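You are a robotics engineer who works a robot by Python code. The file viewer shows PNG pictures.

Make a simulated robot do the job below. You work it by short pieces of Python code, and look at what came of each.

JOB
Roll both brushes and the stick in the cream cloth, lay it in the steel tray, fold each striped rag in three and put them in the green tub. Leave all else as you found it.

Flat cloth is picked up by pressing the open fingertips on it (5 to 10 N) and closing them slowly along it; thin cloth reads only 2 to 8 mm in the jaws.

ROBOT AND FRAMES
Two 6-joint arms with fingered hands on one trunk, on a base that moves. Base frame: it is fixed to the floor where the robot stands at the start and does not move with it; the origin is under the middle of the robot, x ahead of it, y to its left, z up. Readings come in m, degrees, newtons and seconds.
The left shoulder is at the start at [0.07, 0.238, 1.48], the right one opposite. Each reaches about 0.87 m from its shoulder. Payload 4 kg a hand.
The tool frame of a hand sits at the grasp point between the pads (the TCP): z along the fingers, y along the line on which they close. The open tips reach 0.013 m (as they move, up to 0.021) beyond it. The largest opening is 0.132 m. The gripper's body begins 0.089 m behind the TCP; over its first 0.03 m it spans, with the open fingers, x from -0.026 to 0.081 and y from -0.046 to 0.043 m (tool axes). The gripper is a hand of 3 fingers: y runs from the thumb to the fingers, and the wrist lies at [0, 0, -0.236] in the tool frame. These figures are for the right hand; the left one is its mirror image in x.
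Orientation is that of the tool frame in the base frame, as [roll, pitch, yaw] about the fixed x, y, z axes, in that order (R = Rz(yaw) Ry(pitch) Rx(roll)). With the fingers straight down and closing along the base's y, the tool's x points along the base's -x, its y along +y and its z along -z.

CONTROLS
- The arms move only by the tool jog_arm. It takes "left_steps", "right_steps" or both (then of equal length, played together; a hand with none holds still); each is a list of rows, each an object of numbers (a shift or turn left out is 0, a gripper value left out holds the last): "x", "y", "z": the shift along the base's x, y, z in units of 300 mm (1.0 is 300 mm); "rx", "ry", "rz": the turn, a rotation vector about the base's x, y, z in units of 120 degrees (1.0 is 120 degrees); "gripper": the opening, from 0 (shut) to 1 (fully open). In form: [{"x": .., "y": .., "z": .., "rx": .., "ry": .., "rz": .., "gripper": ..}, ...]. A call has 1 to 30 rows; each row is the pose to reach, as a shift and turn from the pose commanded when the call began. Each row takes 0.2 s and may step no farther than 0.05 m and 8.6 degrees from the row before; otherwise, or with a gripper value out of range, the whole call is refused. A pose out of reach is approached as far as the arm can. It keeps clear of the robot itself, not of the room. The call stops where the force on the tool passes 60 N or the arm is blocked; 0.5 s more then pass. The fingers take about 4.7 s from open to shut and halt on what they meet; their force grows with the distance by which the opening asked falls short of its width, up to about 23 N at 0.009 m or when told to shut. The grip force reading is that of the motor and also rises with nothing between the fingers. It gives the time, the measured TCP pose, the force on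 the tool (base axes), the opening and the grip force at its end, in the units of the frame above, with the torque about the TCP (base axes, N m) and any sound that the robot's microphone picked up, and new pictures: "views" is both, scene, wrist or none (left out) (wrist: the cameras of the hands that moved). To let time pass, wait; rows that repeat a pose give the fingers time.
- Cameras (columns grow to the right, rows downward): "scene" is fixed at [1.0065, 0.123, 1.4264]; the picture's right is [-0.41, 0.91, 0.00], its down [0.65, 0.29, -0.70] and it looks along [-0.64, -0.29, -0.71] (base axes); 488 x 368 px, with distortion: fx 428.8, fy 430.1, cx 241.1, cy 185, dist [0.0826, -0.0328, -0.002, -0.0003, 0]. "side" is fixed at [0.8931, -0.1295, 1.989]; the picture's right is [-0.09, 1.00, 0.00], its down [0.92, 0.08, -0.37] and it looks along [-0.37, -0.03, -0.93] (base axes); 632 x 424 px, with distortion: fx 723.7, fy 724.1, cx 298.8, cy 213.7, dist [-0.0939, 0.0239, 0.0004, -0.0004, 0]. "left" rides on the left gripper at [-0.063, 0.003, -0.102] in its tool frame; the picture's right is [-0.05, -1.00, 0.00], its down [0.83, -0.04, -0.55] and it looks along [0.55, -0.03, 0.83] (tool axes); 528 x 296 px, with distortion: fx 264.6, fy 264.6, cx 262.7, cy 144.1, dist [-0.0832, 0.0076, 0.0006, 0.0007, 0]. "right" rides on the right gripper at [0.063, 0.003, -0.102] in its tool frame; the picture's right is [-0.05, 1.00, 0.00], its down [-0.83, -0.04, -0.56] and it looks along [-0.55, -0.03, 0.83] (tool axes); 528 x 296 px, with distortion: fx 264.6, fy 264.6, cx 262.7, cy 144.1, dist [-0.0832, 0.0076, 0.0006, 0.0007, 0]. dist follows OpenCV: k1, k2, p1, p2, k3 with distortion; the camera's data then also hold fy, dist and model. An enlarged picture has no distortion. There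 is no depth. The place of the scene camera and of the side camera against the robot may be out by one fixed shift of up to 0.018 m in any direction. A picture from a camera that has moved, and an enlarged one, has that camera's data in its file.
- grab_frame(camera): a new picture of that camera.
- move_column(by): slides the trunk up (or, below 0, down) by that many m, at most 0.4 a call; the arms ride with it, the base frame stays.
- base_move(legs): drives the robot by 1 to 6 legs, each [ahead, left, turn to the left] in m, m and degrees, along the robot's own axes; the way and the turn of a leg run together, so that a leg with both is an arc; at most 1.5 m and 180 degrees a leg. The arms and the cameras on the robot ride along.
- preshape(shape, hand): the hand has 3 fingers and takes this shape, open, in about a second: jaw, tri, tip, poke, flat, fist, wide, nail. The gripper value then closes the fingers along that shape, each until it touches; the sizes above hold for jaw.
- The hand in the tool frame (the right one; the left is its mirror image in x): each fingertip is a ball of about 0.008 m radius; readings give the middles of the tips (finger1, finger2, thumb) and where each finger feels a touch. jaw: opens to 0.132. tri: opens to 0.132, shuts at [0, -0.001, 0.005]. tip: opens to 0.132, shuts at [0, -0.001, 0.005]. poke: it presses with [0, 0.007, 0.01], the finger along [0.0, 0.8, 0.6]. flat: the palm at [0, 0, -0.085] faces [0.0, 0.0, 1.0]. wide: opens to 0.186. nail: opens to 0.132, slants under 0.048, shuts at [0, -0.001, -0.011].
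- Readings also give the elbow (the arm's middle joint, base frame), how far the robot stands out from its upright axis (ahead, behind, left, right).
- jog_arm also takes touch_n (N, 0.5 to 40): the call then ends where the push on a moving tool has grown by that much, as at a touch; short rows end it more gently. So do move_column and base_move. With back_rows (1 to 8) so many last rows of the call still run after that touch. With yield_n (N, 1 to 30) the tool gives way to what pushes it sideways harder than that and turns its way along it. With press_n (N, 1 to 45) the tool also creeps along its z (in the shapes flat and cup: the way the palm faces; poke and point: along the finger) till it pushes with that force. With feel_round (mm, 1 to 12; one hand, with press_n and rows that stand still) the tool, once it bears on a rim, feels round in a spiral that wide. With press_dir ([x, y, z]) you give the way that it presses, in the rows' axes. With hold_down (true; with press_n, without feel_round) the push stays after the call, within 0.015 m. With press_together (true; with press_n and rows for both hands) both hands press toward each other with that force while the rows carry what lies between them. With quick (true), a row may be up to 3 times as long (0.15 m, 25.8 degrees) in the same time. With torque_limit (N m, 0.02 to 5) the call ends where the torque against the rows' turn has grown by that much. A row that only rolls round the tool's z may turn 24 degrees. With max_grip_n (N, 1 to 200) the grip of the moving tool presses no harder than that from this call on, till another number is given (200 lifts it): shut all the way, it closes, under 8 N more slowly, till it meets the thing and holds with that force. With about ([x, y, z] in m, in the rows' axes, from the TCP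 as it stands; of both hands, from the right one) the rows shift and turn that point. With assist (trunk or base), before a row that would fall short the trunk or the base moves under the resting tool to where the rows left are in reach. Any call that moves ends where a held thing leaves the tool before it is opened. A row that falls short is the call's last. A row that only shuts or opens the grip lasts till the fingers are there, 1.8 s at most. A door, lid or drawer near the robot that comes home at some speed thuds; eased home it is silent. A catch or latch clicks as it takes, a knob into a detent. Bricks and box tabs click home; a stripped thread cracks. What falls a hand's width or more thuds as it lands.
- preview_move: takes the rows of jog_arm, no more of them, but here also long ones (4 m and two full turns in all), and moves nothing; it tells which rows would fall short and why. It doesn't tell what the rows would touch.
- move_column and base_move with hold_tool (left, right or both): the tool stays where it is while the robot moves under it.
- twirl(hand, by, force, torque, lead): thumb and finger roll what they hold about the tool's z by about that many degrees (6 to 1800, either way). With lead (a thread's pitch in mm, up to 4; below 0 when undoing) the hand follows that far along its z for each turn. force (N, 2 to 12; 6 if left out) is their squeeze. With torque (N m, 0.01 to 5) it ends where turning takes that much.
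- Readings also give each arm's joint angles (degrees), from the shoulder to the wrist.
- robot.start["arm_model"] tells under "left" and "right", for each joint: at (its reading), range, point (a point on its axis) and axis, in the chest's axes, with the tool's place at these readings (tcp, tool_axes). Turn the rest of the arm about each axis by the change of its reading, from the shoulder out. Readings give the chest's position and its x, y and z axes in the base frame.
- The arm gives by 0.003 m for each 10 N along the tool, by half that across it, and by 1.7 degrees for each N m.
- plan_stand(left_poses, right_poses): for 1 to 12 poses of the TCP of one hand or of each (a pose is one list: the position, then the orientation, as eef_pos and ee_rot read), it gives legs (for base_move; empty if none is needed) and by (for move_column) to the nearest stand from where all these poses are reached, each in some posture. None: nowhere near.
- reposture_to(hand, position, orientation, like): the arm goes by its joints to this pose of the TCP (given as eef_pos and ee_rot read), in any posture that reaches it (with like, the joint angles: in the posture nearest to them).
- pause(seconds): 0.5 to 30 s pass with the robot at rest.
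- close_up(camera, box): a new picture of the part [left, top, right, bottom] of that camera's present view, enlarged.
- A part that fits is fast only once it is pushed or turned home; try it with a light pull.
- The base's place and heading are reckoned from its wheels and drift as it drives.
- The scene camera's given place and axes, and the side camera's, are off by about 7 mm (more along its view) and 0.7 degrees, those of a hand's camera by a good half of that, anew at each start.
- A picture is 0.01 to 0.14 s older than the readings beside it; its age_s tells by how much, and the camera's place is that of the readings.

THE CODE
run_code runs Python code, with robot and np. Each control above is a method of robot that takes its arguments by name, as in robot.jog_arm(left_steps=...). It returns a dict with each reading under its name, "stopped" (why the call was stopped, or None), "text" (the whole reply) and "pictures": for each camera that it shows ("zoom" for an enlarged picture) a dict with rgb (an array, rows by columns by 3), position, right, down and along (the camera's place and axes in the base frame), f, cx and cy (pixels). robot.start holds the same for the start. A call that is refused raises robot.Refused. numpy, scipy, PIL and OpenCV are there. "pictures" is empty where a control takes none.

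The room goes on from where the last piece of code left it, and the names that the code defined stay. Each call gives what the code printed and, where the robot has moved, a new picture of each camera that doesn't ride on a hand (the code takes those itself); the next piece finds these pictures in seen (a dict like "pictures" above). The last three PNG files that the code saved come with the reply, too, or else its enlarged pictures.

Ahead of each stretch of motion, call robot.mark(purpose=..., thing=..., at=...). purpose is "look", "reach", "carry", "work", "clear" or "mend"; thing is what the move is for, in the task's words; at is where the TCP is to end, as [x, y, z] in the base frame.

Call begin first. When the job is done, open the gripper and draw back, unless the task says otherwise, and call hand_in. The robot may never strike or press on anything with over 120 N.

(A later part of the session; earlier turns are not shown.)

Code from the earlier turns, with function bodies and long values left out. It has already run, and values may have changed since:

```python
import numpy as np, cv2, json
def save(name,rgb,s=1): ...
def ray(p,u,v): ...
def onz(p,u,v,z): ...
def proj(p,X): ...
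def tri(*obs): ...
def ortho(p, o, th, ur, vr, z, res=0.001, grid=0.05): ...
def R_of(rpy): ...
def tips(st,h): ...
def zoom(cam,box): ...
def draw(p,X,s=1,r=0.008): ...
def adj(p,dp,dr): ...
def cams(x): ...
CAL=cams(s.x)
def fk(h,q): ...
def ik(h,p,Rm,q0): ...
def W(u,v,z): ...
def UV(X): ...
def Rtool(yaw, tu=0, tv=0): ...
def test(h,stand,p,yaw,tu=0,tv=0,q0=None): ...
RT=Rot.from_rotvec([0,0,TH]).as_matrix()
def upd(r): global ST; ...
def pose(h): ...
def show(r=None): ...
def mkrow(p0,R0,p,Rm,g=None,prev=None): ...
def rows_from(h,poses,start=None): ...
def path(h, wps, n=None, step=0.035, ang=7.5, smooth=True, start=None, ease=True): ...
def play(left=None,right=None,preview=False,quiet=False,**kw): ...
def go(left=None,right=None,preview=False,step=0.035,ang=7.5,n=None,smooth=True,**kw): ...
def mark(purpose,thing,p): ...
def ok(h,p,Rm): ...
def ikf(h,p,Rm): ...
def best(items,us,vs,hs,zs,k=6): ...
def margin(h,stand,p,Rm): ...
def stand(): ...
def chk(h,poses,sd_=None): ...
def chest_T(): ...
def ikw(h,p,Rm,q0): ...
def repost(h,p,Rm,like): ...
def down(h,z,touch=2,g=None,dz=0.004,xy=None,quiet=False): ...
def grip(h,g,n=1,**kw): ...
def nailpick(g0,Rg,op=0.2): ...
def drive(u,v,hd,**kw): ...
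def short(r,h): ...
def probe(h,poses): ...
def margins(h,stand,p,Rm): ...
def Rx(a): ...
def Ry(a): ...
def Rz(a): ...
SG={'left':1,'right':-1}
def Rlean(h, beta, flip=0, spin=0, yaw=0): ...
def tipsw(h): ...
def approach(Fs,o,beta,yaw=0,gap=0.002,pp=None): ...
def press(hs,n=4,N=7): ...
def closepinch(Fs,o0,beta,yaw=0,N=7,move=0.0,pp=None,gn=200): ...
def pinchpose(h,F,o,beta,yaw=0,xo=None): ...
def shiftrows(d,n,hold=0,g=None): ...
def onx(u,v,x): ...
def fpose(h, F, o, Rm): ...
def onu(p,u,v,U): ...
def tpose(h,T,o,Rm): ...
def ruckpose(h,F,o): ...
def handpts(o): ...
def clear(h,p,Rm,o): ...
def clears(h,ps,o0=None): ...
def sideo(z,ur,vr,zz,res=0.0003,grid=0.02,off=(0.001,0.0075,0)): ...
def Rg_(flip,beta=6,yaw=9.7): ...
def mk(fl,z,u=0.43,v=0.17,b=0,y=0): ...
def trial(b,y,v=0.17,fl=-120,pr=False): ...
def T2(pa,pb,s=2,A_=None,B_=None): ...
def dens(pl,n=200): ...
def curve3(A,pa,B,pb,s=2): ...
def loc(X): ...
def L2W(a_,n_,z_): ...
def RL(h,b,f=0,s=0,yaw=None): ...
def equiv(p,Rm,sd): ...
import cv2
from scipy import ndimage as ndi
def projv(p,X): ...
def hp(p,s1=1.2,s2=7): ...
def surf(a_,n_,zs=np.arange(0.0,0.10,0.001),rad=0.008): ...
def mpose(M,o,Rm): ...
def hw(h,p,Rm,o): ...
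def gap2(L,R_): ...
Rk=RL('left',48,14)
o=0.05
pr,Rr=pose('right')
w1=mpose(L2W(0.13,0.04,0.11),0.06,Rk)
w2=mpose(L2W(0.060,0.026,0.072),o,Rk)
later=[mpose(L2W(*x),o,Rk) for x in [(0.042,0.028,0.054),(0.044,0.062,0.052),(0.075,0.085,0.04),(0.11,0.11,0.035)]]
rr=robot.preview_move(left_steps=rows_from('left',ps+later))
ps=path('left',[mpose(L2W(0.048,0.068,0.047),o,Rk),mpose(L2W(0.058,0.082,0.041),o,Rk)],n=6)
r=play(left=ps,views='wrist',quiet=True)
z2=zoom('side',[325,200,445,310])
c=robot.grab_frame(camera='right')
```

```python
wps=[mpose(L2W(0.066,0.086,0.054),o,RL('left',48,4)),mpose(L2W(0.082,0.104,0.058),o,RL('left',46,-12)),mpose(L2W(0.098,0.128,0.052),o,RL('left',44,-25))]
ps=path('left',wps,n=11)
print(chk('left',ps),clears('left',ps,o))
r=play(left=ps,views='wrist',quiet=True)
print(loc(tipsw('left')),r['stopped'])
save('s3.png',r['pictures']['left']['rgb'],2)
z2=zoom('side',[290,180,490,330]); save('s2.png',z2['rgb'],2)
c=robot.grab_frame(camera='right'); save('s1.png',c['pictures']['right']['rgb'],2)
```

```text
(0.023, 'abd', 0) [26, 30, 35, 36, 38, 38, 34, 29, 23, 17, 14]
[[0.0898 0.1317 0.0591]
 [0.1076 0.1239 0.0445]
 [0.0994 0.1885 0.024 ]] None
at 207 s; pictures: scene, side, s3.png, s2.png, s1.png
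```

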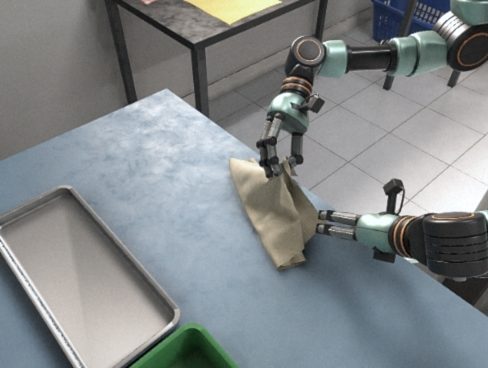

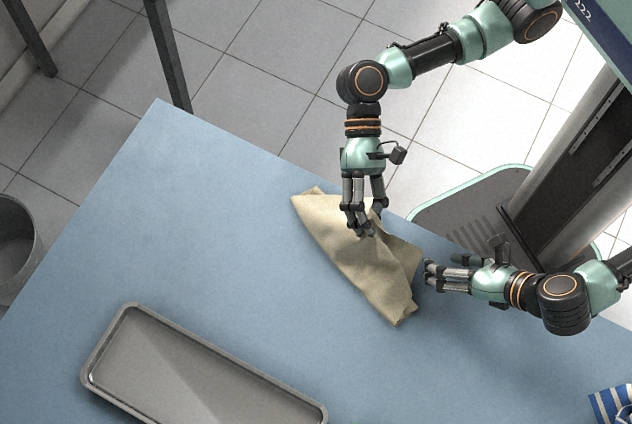

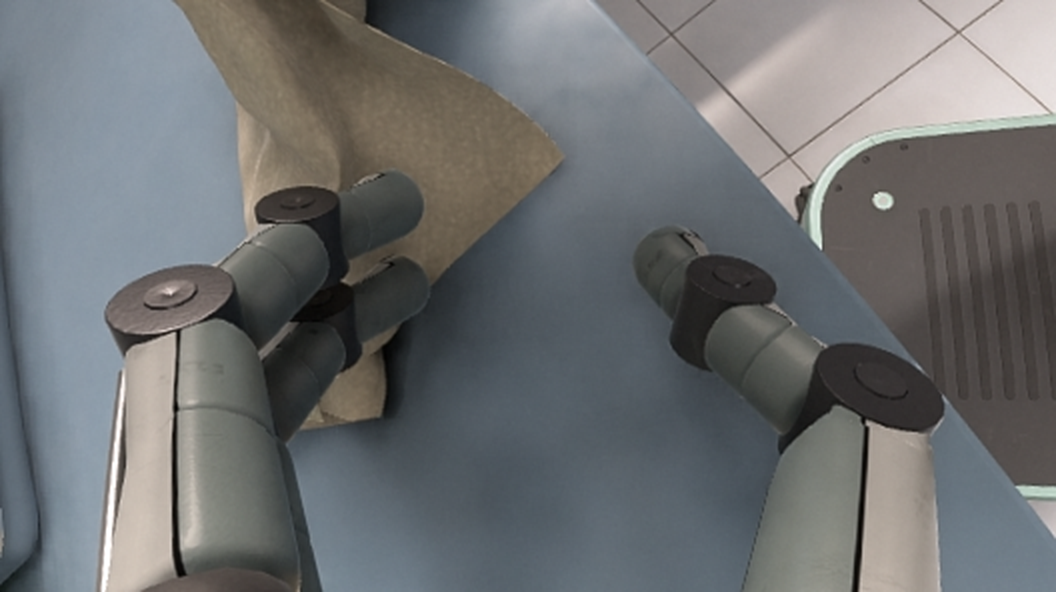

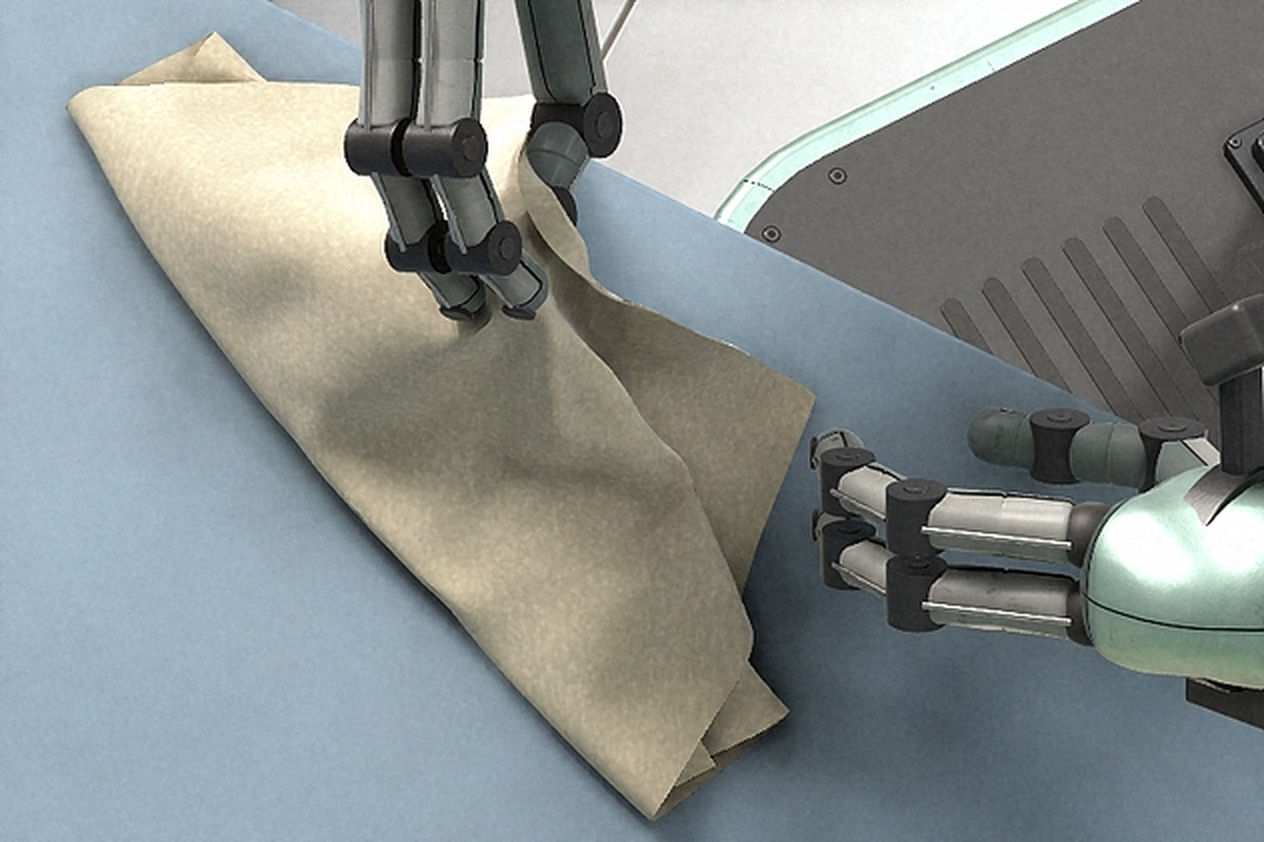

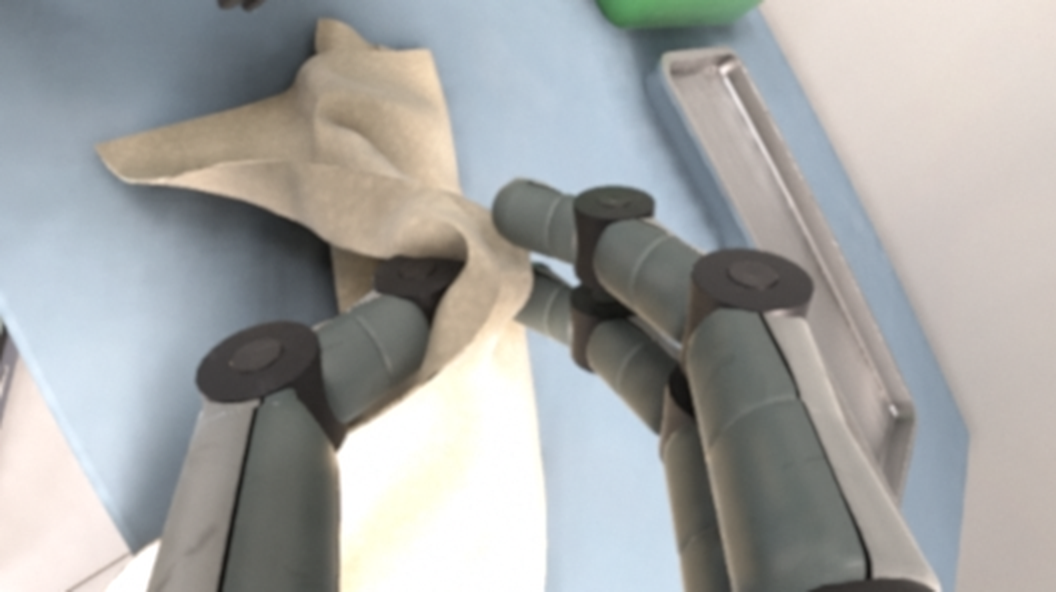

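```python
za=zoom('scene',[200,140,380,276]); zb=zoom('side',[250,165,500,340])
save('s1.png',za['rgb'],2)
o_=sideo(zb,(0.33,0.60),(-0.04,0.36),0.785,res=0.0004); save('s2.png',o_,1)
```

```text
at 207 s; pictures: s1.png, s2.png
```

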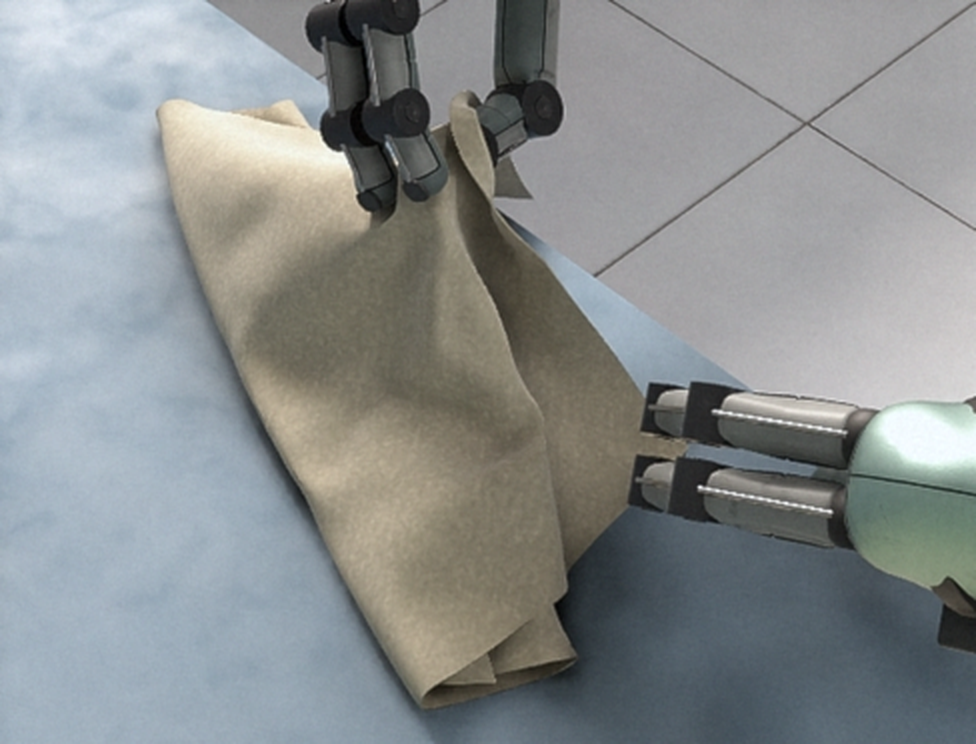

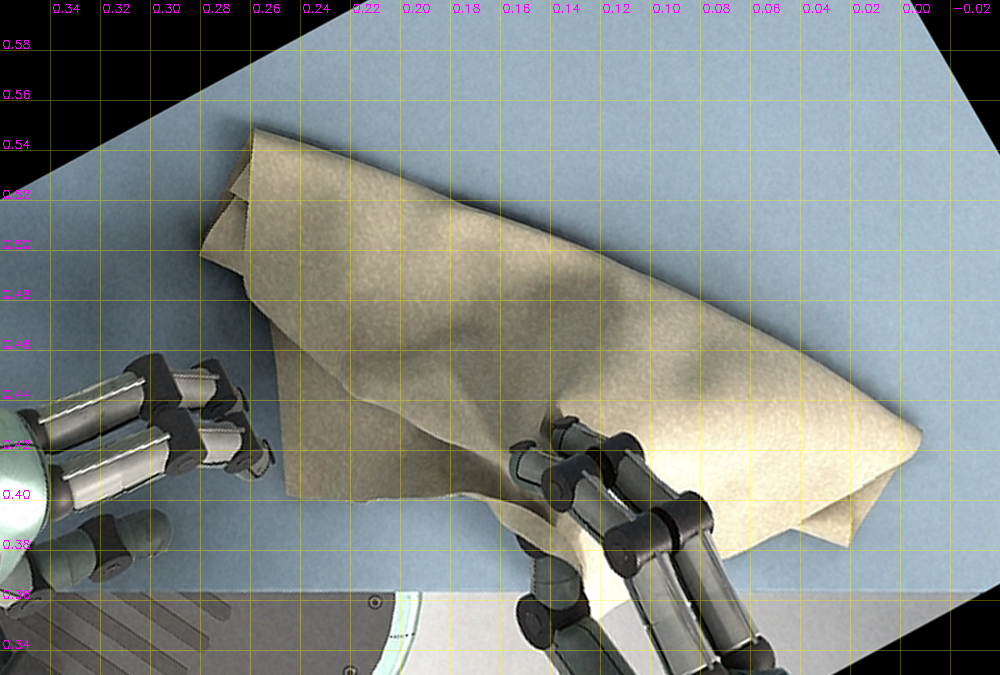

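```python
YP=-25.2; aa=np.array([0.426,0.905,0]); nn=np.array([-0.905,0.426,0]); c0=np.array([0.490,0.123,0.78])
pr,Rr=pose('right'); print(loc(pr),loc(pose('left')[0]))
R2=RL('right',48,-45,yaw=-32)
wps=[(L2W(0.003,0.078,0.075),Rr,0.0),(L2W(-0.002,0.097,0.044),R2,0.0)]
ps=path('right',wps,n=7)
rel=[(L2W(-0.002,0.098,0.046),R2,0.08),(L2W(-0.002,0.101,0.048),R2,0.16),(L2W(-0.003,0.106,0.05),R2,0.22),(L2W(-0.004,0.116,0.05),R2,0.24),(L2W(-0.005,0.13,0.05),R2,0.24),(L2W(-0.006,0.145,0.052),R2,0.24),(L2W(-0.008,0.155,0.058),R2,0.24)]
print(chk('right',ps+rel),clears('right',ps+rel,0.0))
print(robot.preview_move(right_steps=rows_from('right',ps+rel))['text'][:100])
for b in (15,20,25,30):
    items=[('right',L2W(-0.062,0.027,0.017),RL('right',b,-4)),('left',L2W(0.078,0.027,0.017),RL('left',b,-4))]
    print(b,[round(float(min(margins(h,stand(),p,Rm).values())),3) for h,p,Rm in items],best(items,np.arange(-0.10,0.2,0.02),np.arange(0.30,0.48,0.01),[-25,-30],[1.16,1.2,1.25,1.32],k=3))
```

```text
[[0.0069 0.0479 0.0971]] [[0.1199 0.1334 0.041 ]]
(0.045, 'abd', 7) [73, 67, 59, 50, 40, 31, 25, 25, 25, 25, 23, 21, 26, 36]
every row is in reach
right fingertips at the last pose, as now bent (base frame): [[0.396, 0.038, 0
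15 [-0.018, -0.1] [(0.03, -0.1, 0.44, -30.0, 1.16), (0.028, -0.1, 0.41, -25.0, 1.25), (0.027, -0.1, 0.45, -30.0, 1.16)]
20 [0.004, -0.078] [(0.039, -0.08, 0.44, -30.0, 1.16), (0.039, -0.1, 0.41, -25.0, 1.2), (0.039, -0.1, 0.41, -25.0, 1.16)]
25 [0.024, -0.056] [(0.054, -0.1, 0.41, -25.0, 1.16), (0.05, -0.1, 0.42, -25.0, 1.16), (0.05, -0.1, 0.4, -25.0, 1.16)]
30 [0.043, -0.033] [(0.061, -0.1, 0.4, -25.0, 1.16), (0.056, -0.1, 0.41, -25.0, 1.16), (0.054, -0.06, 0.43, -30.0, 1.2)]
at 207 s; pictures: scene, side
```

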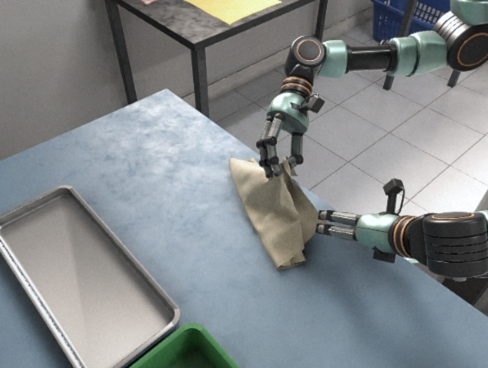

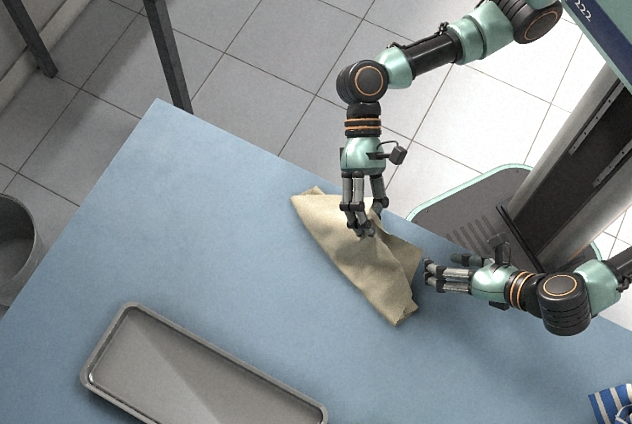

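```python
wps=[(L2W(0.003,0.078,0.072),Rr,0.0),(L2W(-0.002,0.097,0.036),R2,0.0)]
ps=path('right',wps,n=7)
mark('work','cream cloth flap',ps[-1][0])
r=play(right=ps,quiet=True); print(r['stopped'])
z1=zoom('scene',[200,140,380,276]); save('s1.png',z1['rgb'],2)
rel=[(L2W(-0.002,0.098,0.037),R2,0.08),(L2W(-0.002,0.100,0.038),R2,0.14),(L2W(-0.003,0.105,0.039),R2,0.2),(L2W(-0.004,0.115,0.04),R2,0.22),(L2W(-0.005,0.128,0.04),R2,0.22),(L2W(-0.006,0.142,0.043),R2,0.24),(L2W(-0.008,0.155,0.05),R2,0.28),(L2W(-0.010,0.163,0.062),R2,0.32)]
print(clears('right',rel,0.0))
mark('clear','cream cloth flap',rel[-1][0])
r=play(right=rel,views='wrist')
za=zoom('scene',[200,140,380,276]); zb=zoom('side',[250,165,500,340])
save('s2.png',za['rgb'],2)
save('s3.png',sideo(zb,(0.31,0.58),(-0.04,0.36),0.785,res=0.0004),1)
```

```text
None
[16, 15, 14, 13, 11, 16, 29, 43]
left uvz [0.4196 0.2887 0.8214] z [-0.14 -0.74 -0.66] y [ 0.75 -0.51  0.42] open 0.0502 gf 0.0 F [ 2.4 -1.   2.4] q [-24.6, -1.5, 0.0, 112.7, 45.8, -71.7, -20.0]
right uvz [0.3374 0.1832 0.8429] z [ 0.8   0.38 -0.47] y [ 0.6  -0.37  0.71] open 0.0418 gf 0.0 F [-1.8 -0.2  0.7] q [-31.7, 2.0, 0.0, 112.9, 64.0, -58.5, -46.6]
t 210.4 stopped None chest [0.092 0.428 1.32 ] base [0.2557, 0.3531, -57.5]
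  | right joints allow a turn about the tool's z of: [210.0, -120.0]
at 210 s; pictures: scene, side, s1.png, s2.png, s3.png
```

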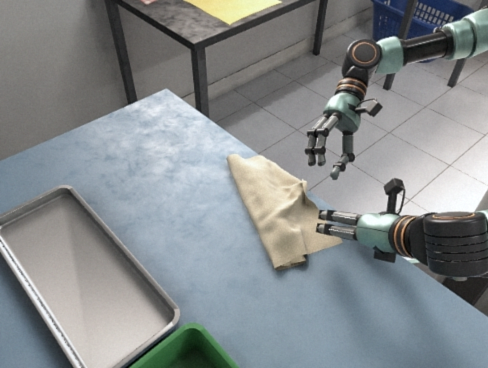

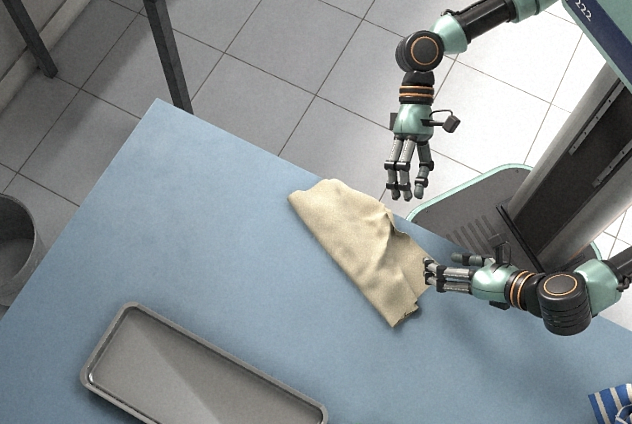

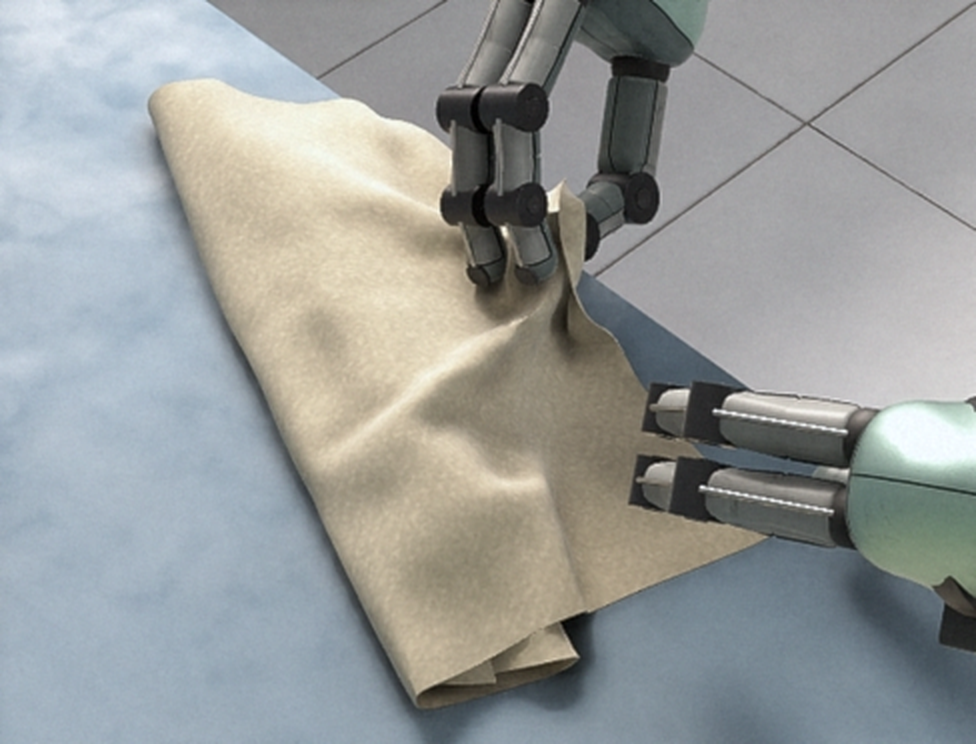

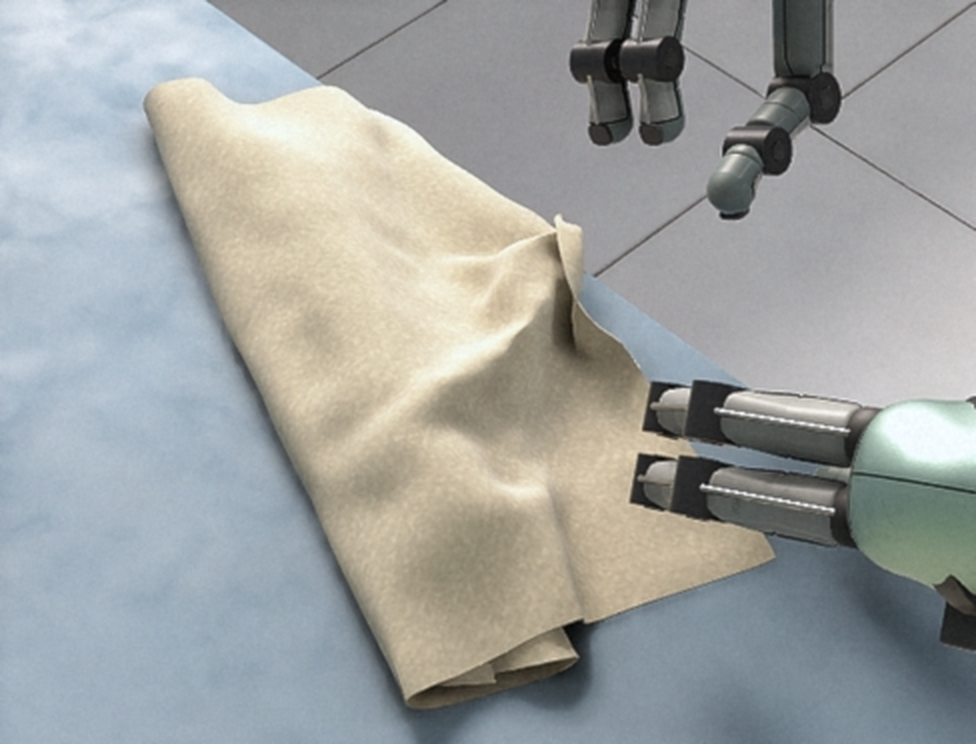

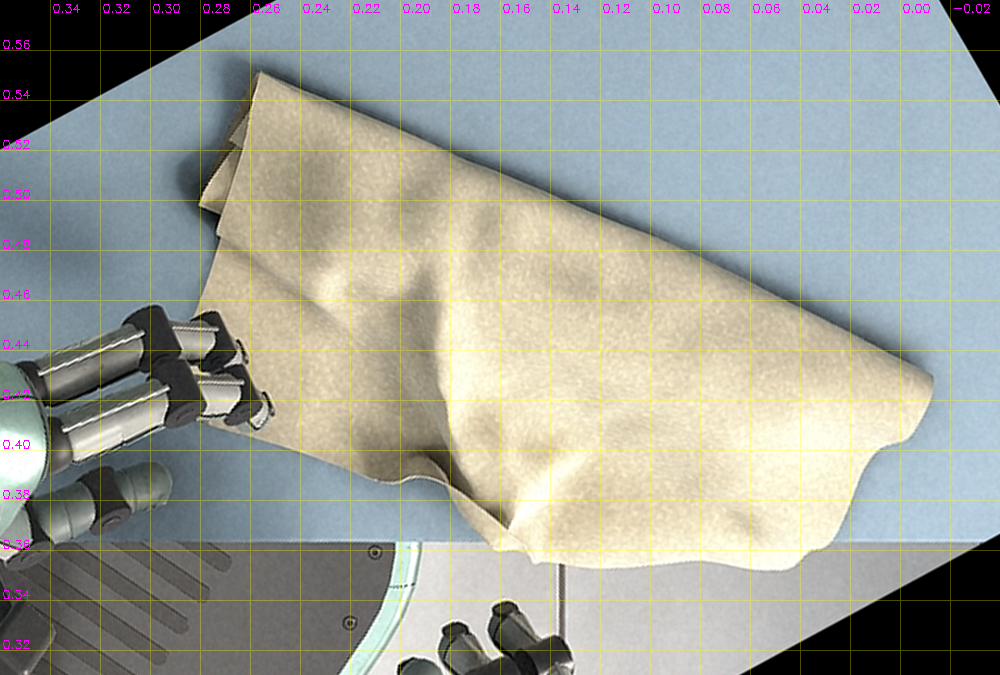

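```python
def hmap(P_of,As,Bs,avals,nvals,zs=np.arange(-0.004,0.05,0.001),win=0.006,res=0.0005):
    # plane-sweep height map; P_of(a,n,z)->uvz ; As,Bs: adjusted pictures
    ag=np.arange(avals[0],avals[1],res); ng=np.arange(nvals[0],nvals[1],res)
    AG,NG=np.meshgrid(ag,ng); GA,GB=hp(As,1.0,5),hp(Bs,1.0,5)
    C=[]
    for z in zs:
        X=P_of(AG.ravel(),NG.ravel(),z)@RT.T
        x,y=projv(As,X); i1=ndi.map_coordinates(GA,[y,x],order=1).reshape(AG.shape)
        x,y=projv(Bs,X); i2=ndi.map_coordinates(GB,[y,x],order=1).reshape(AG.shape)
        i1=np.clip(i1,-0.03,0.03); i2=np.clip(i2,-0.03,0.03)
        s=win/res/2; g=lambda w: ndi.gaussian_filter(w,s)
        C.append((g(i1*i2)-g(i1)*g(i2))/np.sqrt((g(i1*i1)-g(i1)**2+1e-8)*(g(i2*i2)-g(i2)**2+1e-8)))
    C=np.array(C); C=ndi.gaussian_filter(C,(0.7,3,3))
    return ag,ng,zs[C.argmax(0)],C.max(0)
Pl=lambda a_,n_,z: c0+np.outer(a_,aa)+np.outer(n_,nn)+np.array([0,0,z])
out=[]
for (sb,db,ar) in [([220,145,310,215],[280,170,385,265],(-0.15,-0.0)),([235,190,335,275],[335,215,440,335],(0.0,0.15))]:
    z1=zoom('scene',sb); z2=zoom('side',db)
    ag,ng,Z,Cc=hmap(Pl,adj(z1,*CAL['scene']),adj(z2,*CAL['side']),ar,(-0.015,0.11))
    for i in range(20,len(ag),24):
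        print('%4d'%round(ag[i]*1000),' '.join(('%3d'%round(Z[j,i]*1000) if Cc[j,i]>0.35 else '  .') for j in range(20,len(ng),10)))
print('    ',' '.join('%3d'%round(ng[j]*1000) for j in range(20,len(ng),10)))
save('s1.png',z1['rgb'],2); save('s2.png',z2['rgb'],2)
c=robot.grab_frame(camera='left'); save('s3.png',c['pictures']['left']['rgb'],2)
```

```text
-140  -1  -4  21  21   .   .   .   5   4   3   4   5   6   6   5   .   .   .   .   .   .   .   .
-128  -4  -4   8   .   .   .   .   .   .   .   .   8   9   9  50  50   .   .  20   .   .   .   .
-116  -4   1   .  23  24  24  23   .   .   .   .   .   .   .   .   .   2   1   1   .   .   .   .
-104  -3  -3   .  24  25  25  25  25  24   .   .   .  15   .   .  12  10   2   2   .   .   .   .
 -92   1   1   .  23  24  25  26  26   .   .   .   .   .  45   .   .   .   .   2   1   .   .   .
 -80  -4  17  18   .  24  25  25  26  26  26   .   .   .  16   .   .   .   1   1   1   1   1  13
 -68  -4  15  19  20   .  25  26  27  27  26  25   .   .  13  12   .   .   .   0   0   1   1   1
 -56  -4   .  16   .   .  24  25  26  26  26  25   .   .  11  11   .   .   1   0   0   0   0   0
 -44  -4  14  18   .  22  23  24  26  27  26   .   .   .  11  10   5   3   2   1   2   .   0   1
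 -32  -4  15  16   .  22  23  25  26  26  26   .   .  37   .  10   .   5   5   7   9  10   .   .
 -20  -4  -4   .  17  22  24  25  26  26  26  24   .   .  13   .   .   8   9   .   .   .  26  26
  -8  -3  -4  16  17  19   .  25  26  27  26   .   .   .   .  12  11   .  17  19  24  24  25  25
  10  -4  -4  15  16   .   .  26  26  27  26  25   .   .   .   .   .  22  22  26  26  28  18  16
  22  -4  -4  16  18  21  24  26  27  27  27  26   .   .  30  30  28  27  26  25   .   0  -1  -1
  34  -4  -4  16  18  20  23  26  28  29  31  33  32  31  30  29  29  27   9   8   2  -1  -1  -1
  46  -4  -4  16  18  23  26  30  31  32  32  35  22  21  18  13  11   9   .   1   0  -1  -1  -1
  58  -4  -4  -3  22  24  26  30  30  30  27  22  20  17  15  12  10   5   2   .   .  -1  -1  -1
  70  -4  -4   0  18  19  25  27  28  28  27  26  22  16  14  12  10   8   5   0  -1  -1   .   .
  82  -3  -4   0  19   .  24  25  26  26  26  25   .  18  18  17  14  -4  -1  -1  -1  -2   .   .
  94  -2  -4  16  18  21  22  22  21  22  23  23  20  20  19  17  16   2  -1  -1  -1  -1   .   .
 106  -4  -4  15  16  16  16  16  16  16  16  17  16  50  17  28  -4  -2  -1  -1  -1   .   .   .
 118  -4  -4  -4  13  13  12  11  11  11  12  13  13  50  14   7   1   0  -1  -1  -1  -1  34   .
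 130  -1   2  11  10   9   8   7   7   8   9  10  11  11  11   2   0   0   0   0  -1  -1   .   .
 142   1  -1  11  11   .  -2  -3  -2  -2  30  31   8   7   7   8   0   .   .   .   .   .   .   .
      -5   0   5  10  15  20  25  30  35  40  45  50  55  60  65  70  75  80  85  90  95 100 105
at 210 s; pictures: s1.png, s2.png, s3.png
```

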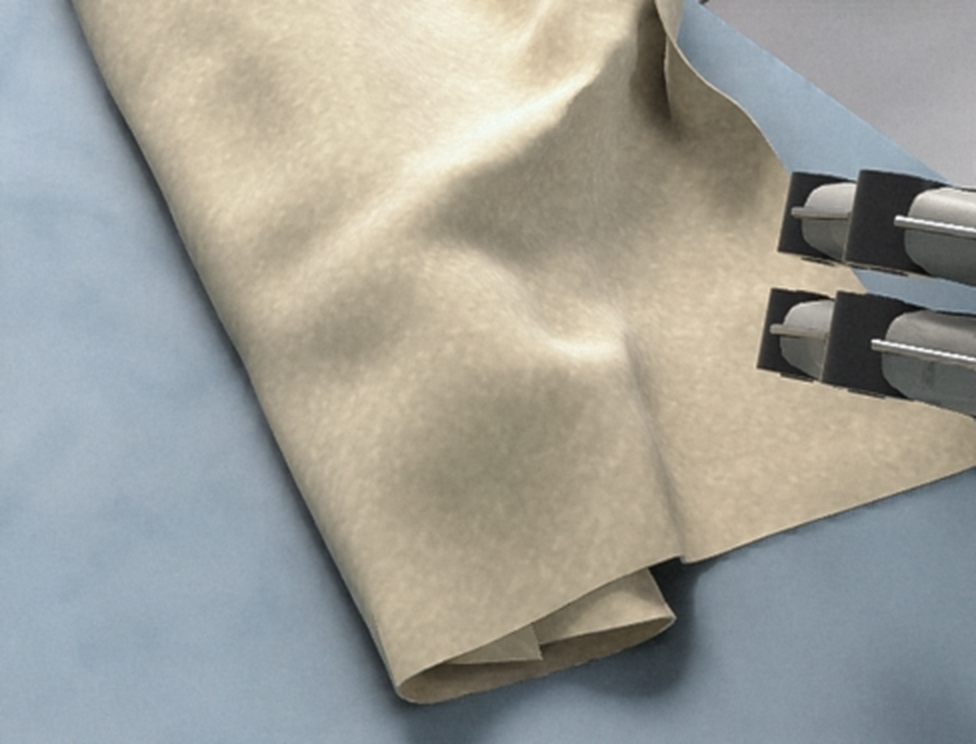

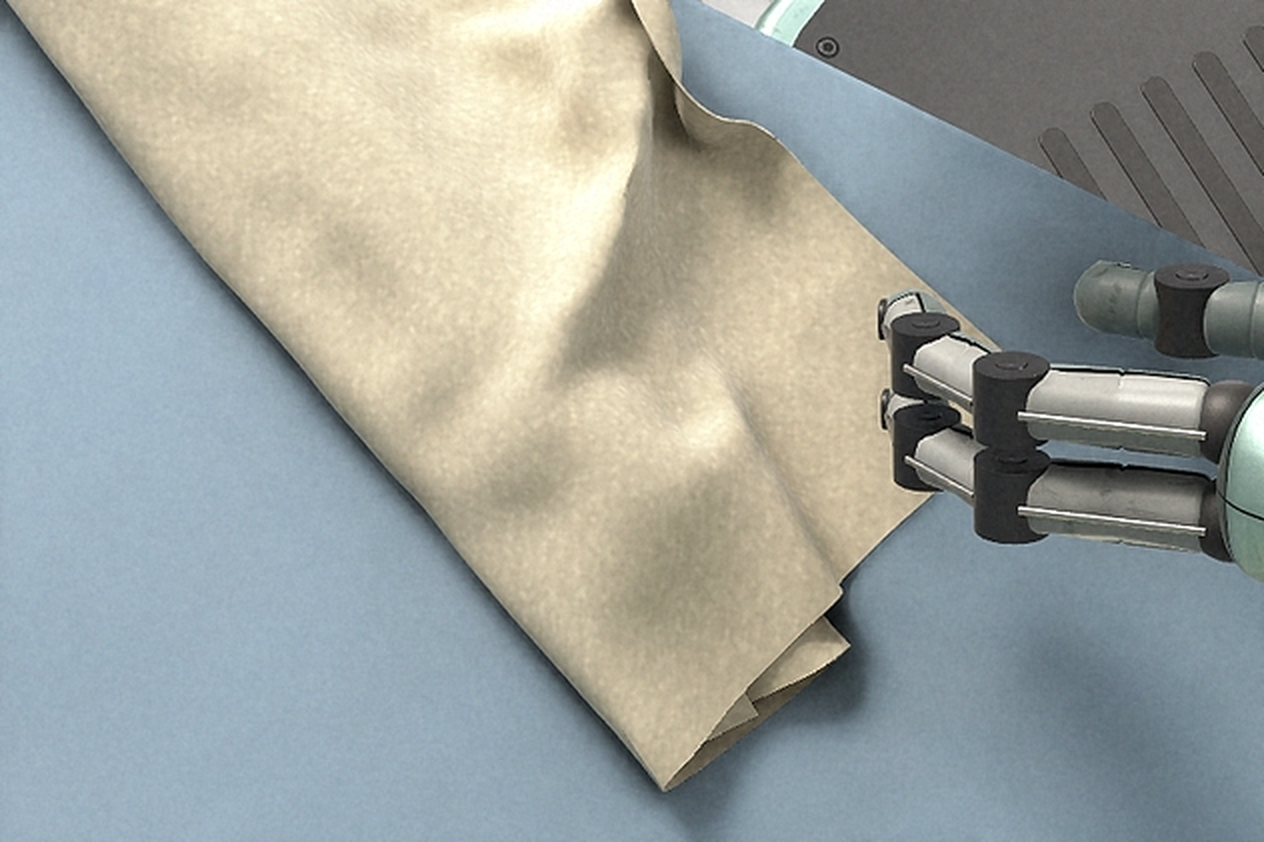

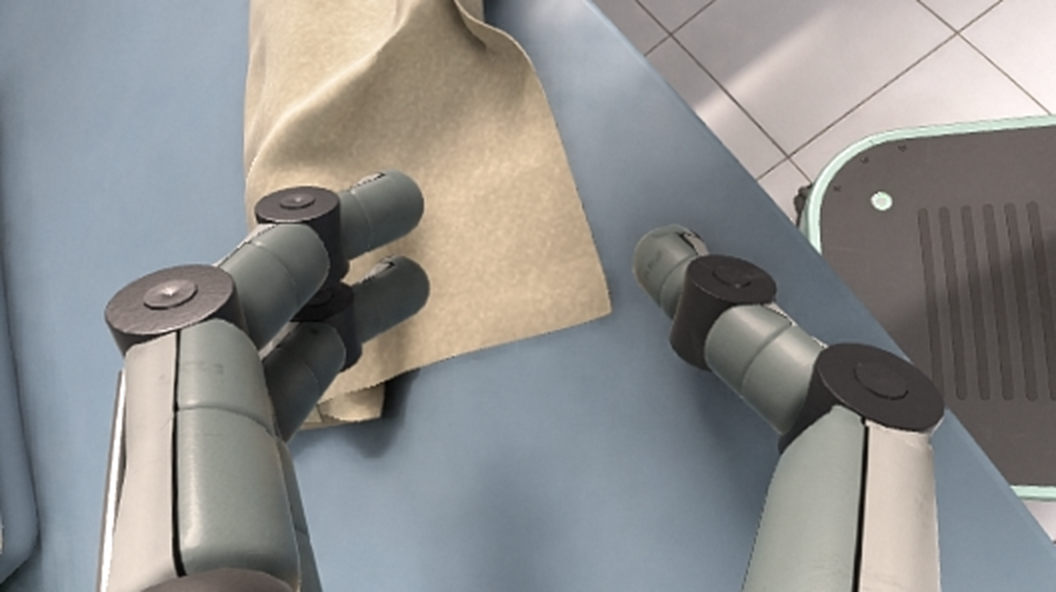

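```python
def relm(x,zt,b,f,zc,half=0.067):
    return min(min(margins(h,(0,0,0,zc),np.array([x,SG[h]*half*(1 if SG['left']>0 else -1),zt]),Rlean(h,b,f)).values()) for h in ('left',))
print(SG)
for b in (12,16,20):
  for zc in (1.2,1.25,1.30):
    print(b,zc,'low',[int(1000*relm(x,0.797,b,-4,zc)) for x in (0.54,0.56,0.58,0.60,0.62,0.64,0.66)],'high',[int(1000*relm(x,0.88,b,-4,zc)) for x in (0.54,0.56,0.58,0.60,0.62,0.64,0.66)])
c=robot.grab_frame(camera='right'); save('s3.png',c['pictures']['right']['rgb'],2)
```

```text
{'left': 1, 'right': -1}
12 1.2 low [-58, -39, -23, -8, 7, 26, 14] high [-61, -42, -24, -7, 10, 25, 32]
12 1.25 low [-51, -34, -18, -2, 13, 17, 0] high [-60, -42, -25, -9, 7, 25, 23]
12 1.3 low [-41, -24, -9, 5, 14, -2, -20] high [-56, -38, -22, -6, 9, 27, 9]
16 1.2 low [-41, -25, -9, 5, 19, 35, 16] high [-43, -26, -10, 5, 22, 37, 35]
16 1.25 low [-36, -20, -4, 9, 24, 18, 0] high [-43, -26, -11, 3, 19, 36, 25]
16 1.3 low [-27, -12, 2, 17, 15, -1, -19] high [-40, -23, -8, 6, 20, 30, 11]
20 1.2 low [-24, -9, 4, 17, 31, 36, 17] high [-25, -9, 4, 16, 28, 41, 36]
20 1.25 low [-20, -5, 7, 21, 35, 18, 0] high [-26, -10, 3, 17, 30, 45, 26]
20 1.3 low [-13, 1, 14, 28, 15, -1, -19] high [-23, -8, 5, 18, 32, 30, 12]
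at 210 s; pictures: s3.png
```

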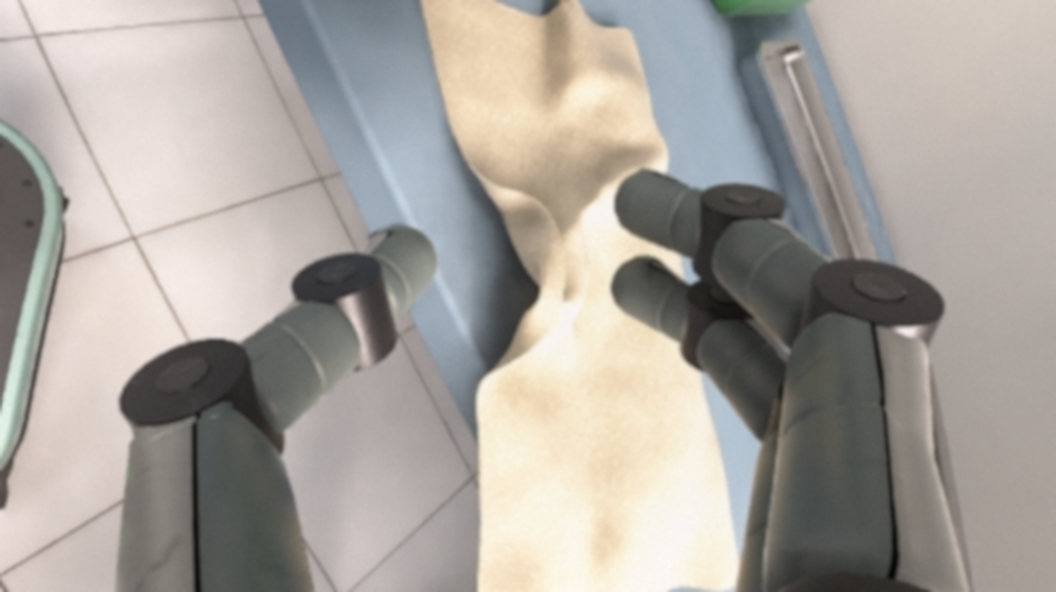

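```python
gc=L2W(-0.005,0.032,0); st=gc+0.612*nn; print(st)
mark('reach','cream cloth roll',gc+[0,0,0.1])
drive(st[0],st[1],YP)
print(stand())
```

```text
[-0.09495   0.392819  0.78    ]
left uvz [0.2478 0.2907 0.8216] z [-0.03 -0.75 -0.66] y [ 0.82 -0.4   0.42] open 0.0502 gf 0.1 F [ 2.3 -0.6  1.9] q [-24.6, -1.6, 0.0, 112.7, 45.8, -71.7, -20.0]
right uvz [0.1824 0.1744 0.8423] z [ 0.73  0.5  -0.47] y [ 0.65 -0.27  0.71] open 0.0418 gf 0.1 F [-1.7 -0.2  0.4] q [-31.6, 1.9, 0.0, 112.8, 63.8, -58.6, -46.5]
t 212.5 stopped None chest [-0.097  0.379  1.32 ] base [0.0629, 0.3853, -48.7]
(np.float64(-0.0968361290714978), np.float64(0.3786956747923697), -25.200000000000003, np.float64(1.3204))
at 213 s; pictures: scene, side
```

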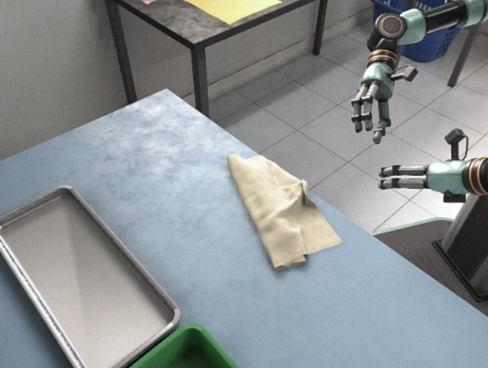

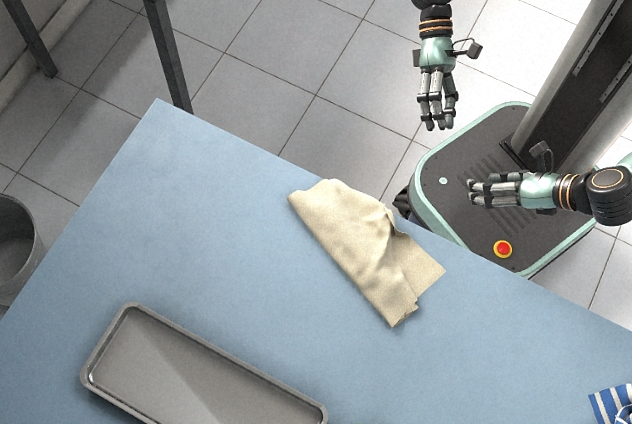

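```python
RgR=RL('right',20,-3); RgL=RL('left',20,-3); og=0.07
HR=(L2W(-0.072,0.032,0.115),RgR,og/0.132); HL=(L2W(0.062,0.032,0.115),RgL,og/0.132)
pl,Rl=pose('left'); pr,Rr=pose('right')
midR=(L2W(-0.04,0.17,0.10),RL('right',40,-22),0.45); midL=(L2W(0.075,0.16,0.095),RL('left',38,-12),0.47)
pR=path('right',[midR,HR],n=14); pL=path('left',[midL,HL],n=14)
print(chk('right',pR),chk('left',pL),min(gap2(a_,b_) for a_,b_ in zip(pL,pR)),min(clears('right',pR)),min(clears('left',pL)))
rr=robot.preview_move(left_steps=rows_from('left',pL),right_steps=rows_from('right',pR)); print(rr['text'][:300])
if 'every row' in rr['text']:
    mark('reach','cream cloth roll',L2W(-0.072,0.032,0.016))
    r=play(left=pL,right=pR,quiet=True); print(r['stopped'])
    r=robot.move_column(by=-0.06); upd(r); show(r)
    print(loc(tipsw('left')),loc(tipsw('right')))
    zb=zoom('side',[270,150,490,340]); B=adj(zb,*CAL['side']); im=zb['rgb'].copy()
    for h in ('left','right'):
        x,y=projv(B,tipsw(h)@RT.T)
        for i in range(3): cv2.circle(im,(int(round(x[i])),int(round(y[i]))),2,(255,0,0),-1)
    save('s1.png',im,2)
    c=robot.grab_frame(camera='right'); save('s3.png',c['pictures']['right']['rgb'],2)
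    c=robot.grab_frame(camera='left'); save('s2.png',c['pictures']['left']['rgb'],2)
```

```text
(-0.031, 'abd', 7) (0.029, 'abd', 9) 0.03174430356804232 87 60
right hand would fall short: row 5, 6, 7, 8, 9, 10, 11, 12, 13, 14 (row 5: the arm would meet the robot's body; short by 0.004 m and 1.0 degrees; another posture of the arm reaches the last pose; with assist the robot looks for a place from which the rows are in reach)
left fingertips at the last po
at 213 s; pictures: scene, side
```

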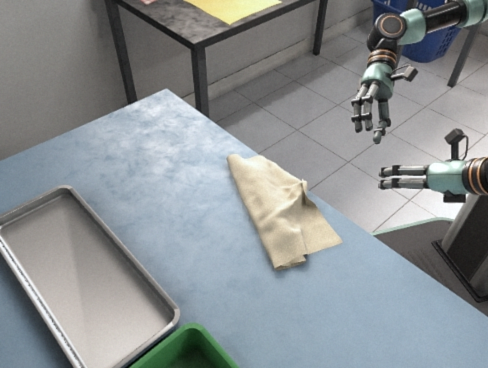

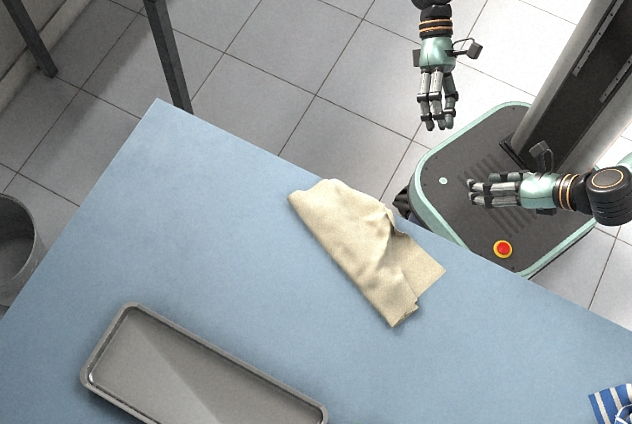

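```python
midR=(L2W(-0.085,0.16,0.10),RL('right',44,-22),0.45)
pR=path('right',[midR,HR],n=14)
print(chk('right',pR),chk('left',pL),min(gap2(a_,b_) for a_,b_ in zip(pL,pR)),min(clears('right',pR)),min(clears('left',pL)))
def ok(left=None,right=None):
    kw={}
    if left is not None: kw['left_steps']=rows_from('left',left)
    if right is not None: kw['right_steps']=rows_from('right',right)
    t=robot.preview_move(**kw)['text']
    if 'fall short' in t: print(t[:400]); return False
    return True
def tipview(cam,box,name,s=2):
    z_=zoom(cam,box); B=adj(z_,*CAL[cam]); im=z_['rgb'].copy()
    for h in ('left','right'):
        x,y=projv(B,tipsw(h)@RT.T)
        for i in range(3): cv2.circle(im,(int(round(x[i])),int(round(y[i]))),2,(255,0,0),-1)
    save(name,im,s); return z_
def hview(h,name,s=2):
    c=robot.grab_frame(camera=h)['pictures'][h]; save(name,c['rgb'],s); return c
if ok(pL,pR):
    mark('reach','cream cloth roll',L2W(-0.072,0.032,0.016))
    r=play(left=pL,right=pR,quiet=True); print(r['stopped'])
    r=robot.move_column(by=-0.06); upd(r); show(r)
    print(loc(tipsw('left')),loc(tipsw('right')))
    tipview('side',[270,150,490,340],'s1.png'); hview('left','s2.png'); hview('right','s3.png')
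```

```text
(0.008, 'abd', 10) (0.029, 'abd', 9) 0.031744303568042365 88 60
None
left uvz [0.4889 0.1928 0.8349] z [-0.1  -0.33 -0.94] y [ 0.9  -0.43  0.05] open 0.0685 gf 0.2 F [1.4 0.3 1. ] q [35.9, -9.0, 0.0, 65.9, 12.5, -97.0, 6.5]
right uvz [0.4318 0.0715 0.8347] z [ 0.19  0.29 -0.94] y [ 0.9  -0.43  0.05] open 0.0694 gf 0.1 F [-0.5 -0.   0.5] q [36.7, -12.4, 0.0, 63.7, 9.7, -95.5, 7.7]
t 217.2 stopped None chest [-0.093  0.378  1.261] base [0.0628, 0.3853, -48.7]
[[ 0.0508 -0.0109  0.0569]
 [ 0.0721 -0.0118  0.049 ]
 [ 0.0613  0.0742  0.0489]] [[-0.059  -0.0114  0.0564]
 [-0.0806 -0.0121  0.0476]
 [-0.071   0.0744  0.0492]]
at 217 s; pictures: scene, side, s1.png, s2.png, s3.png
```

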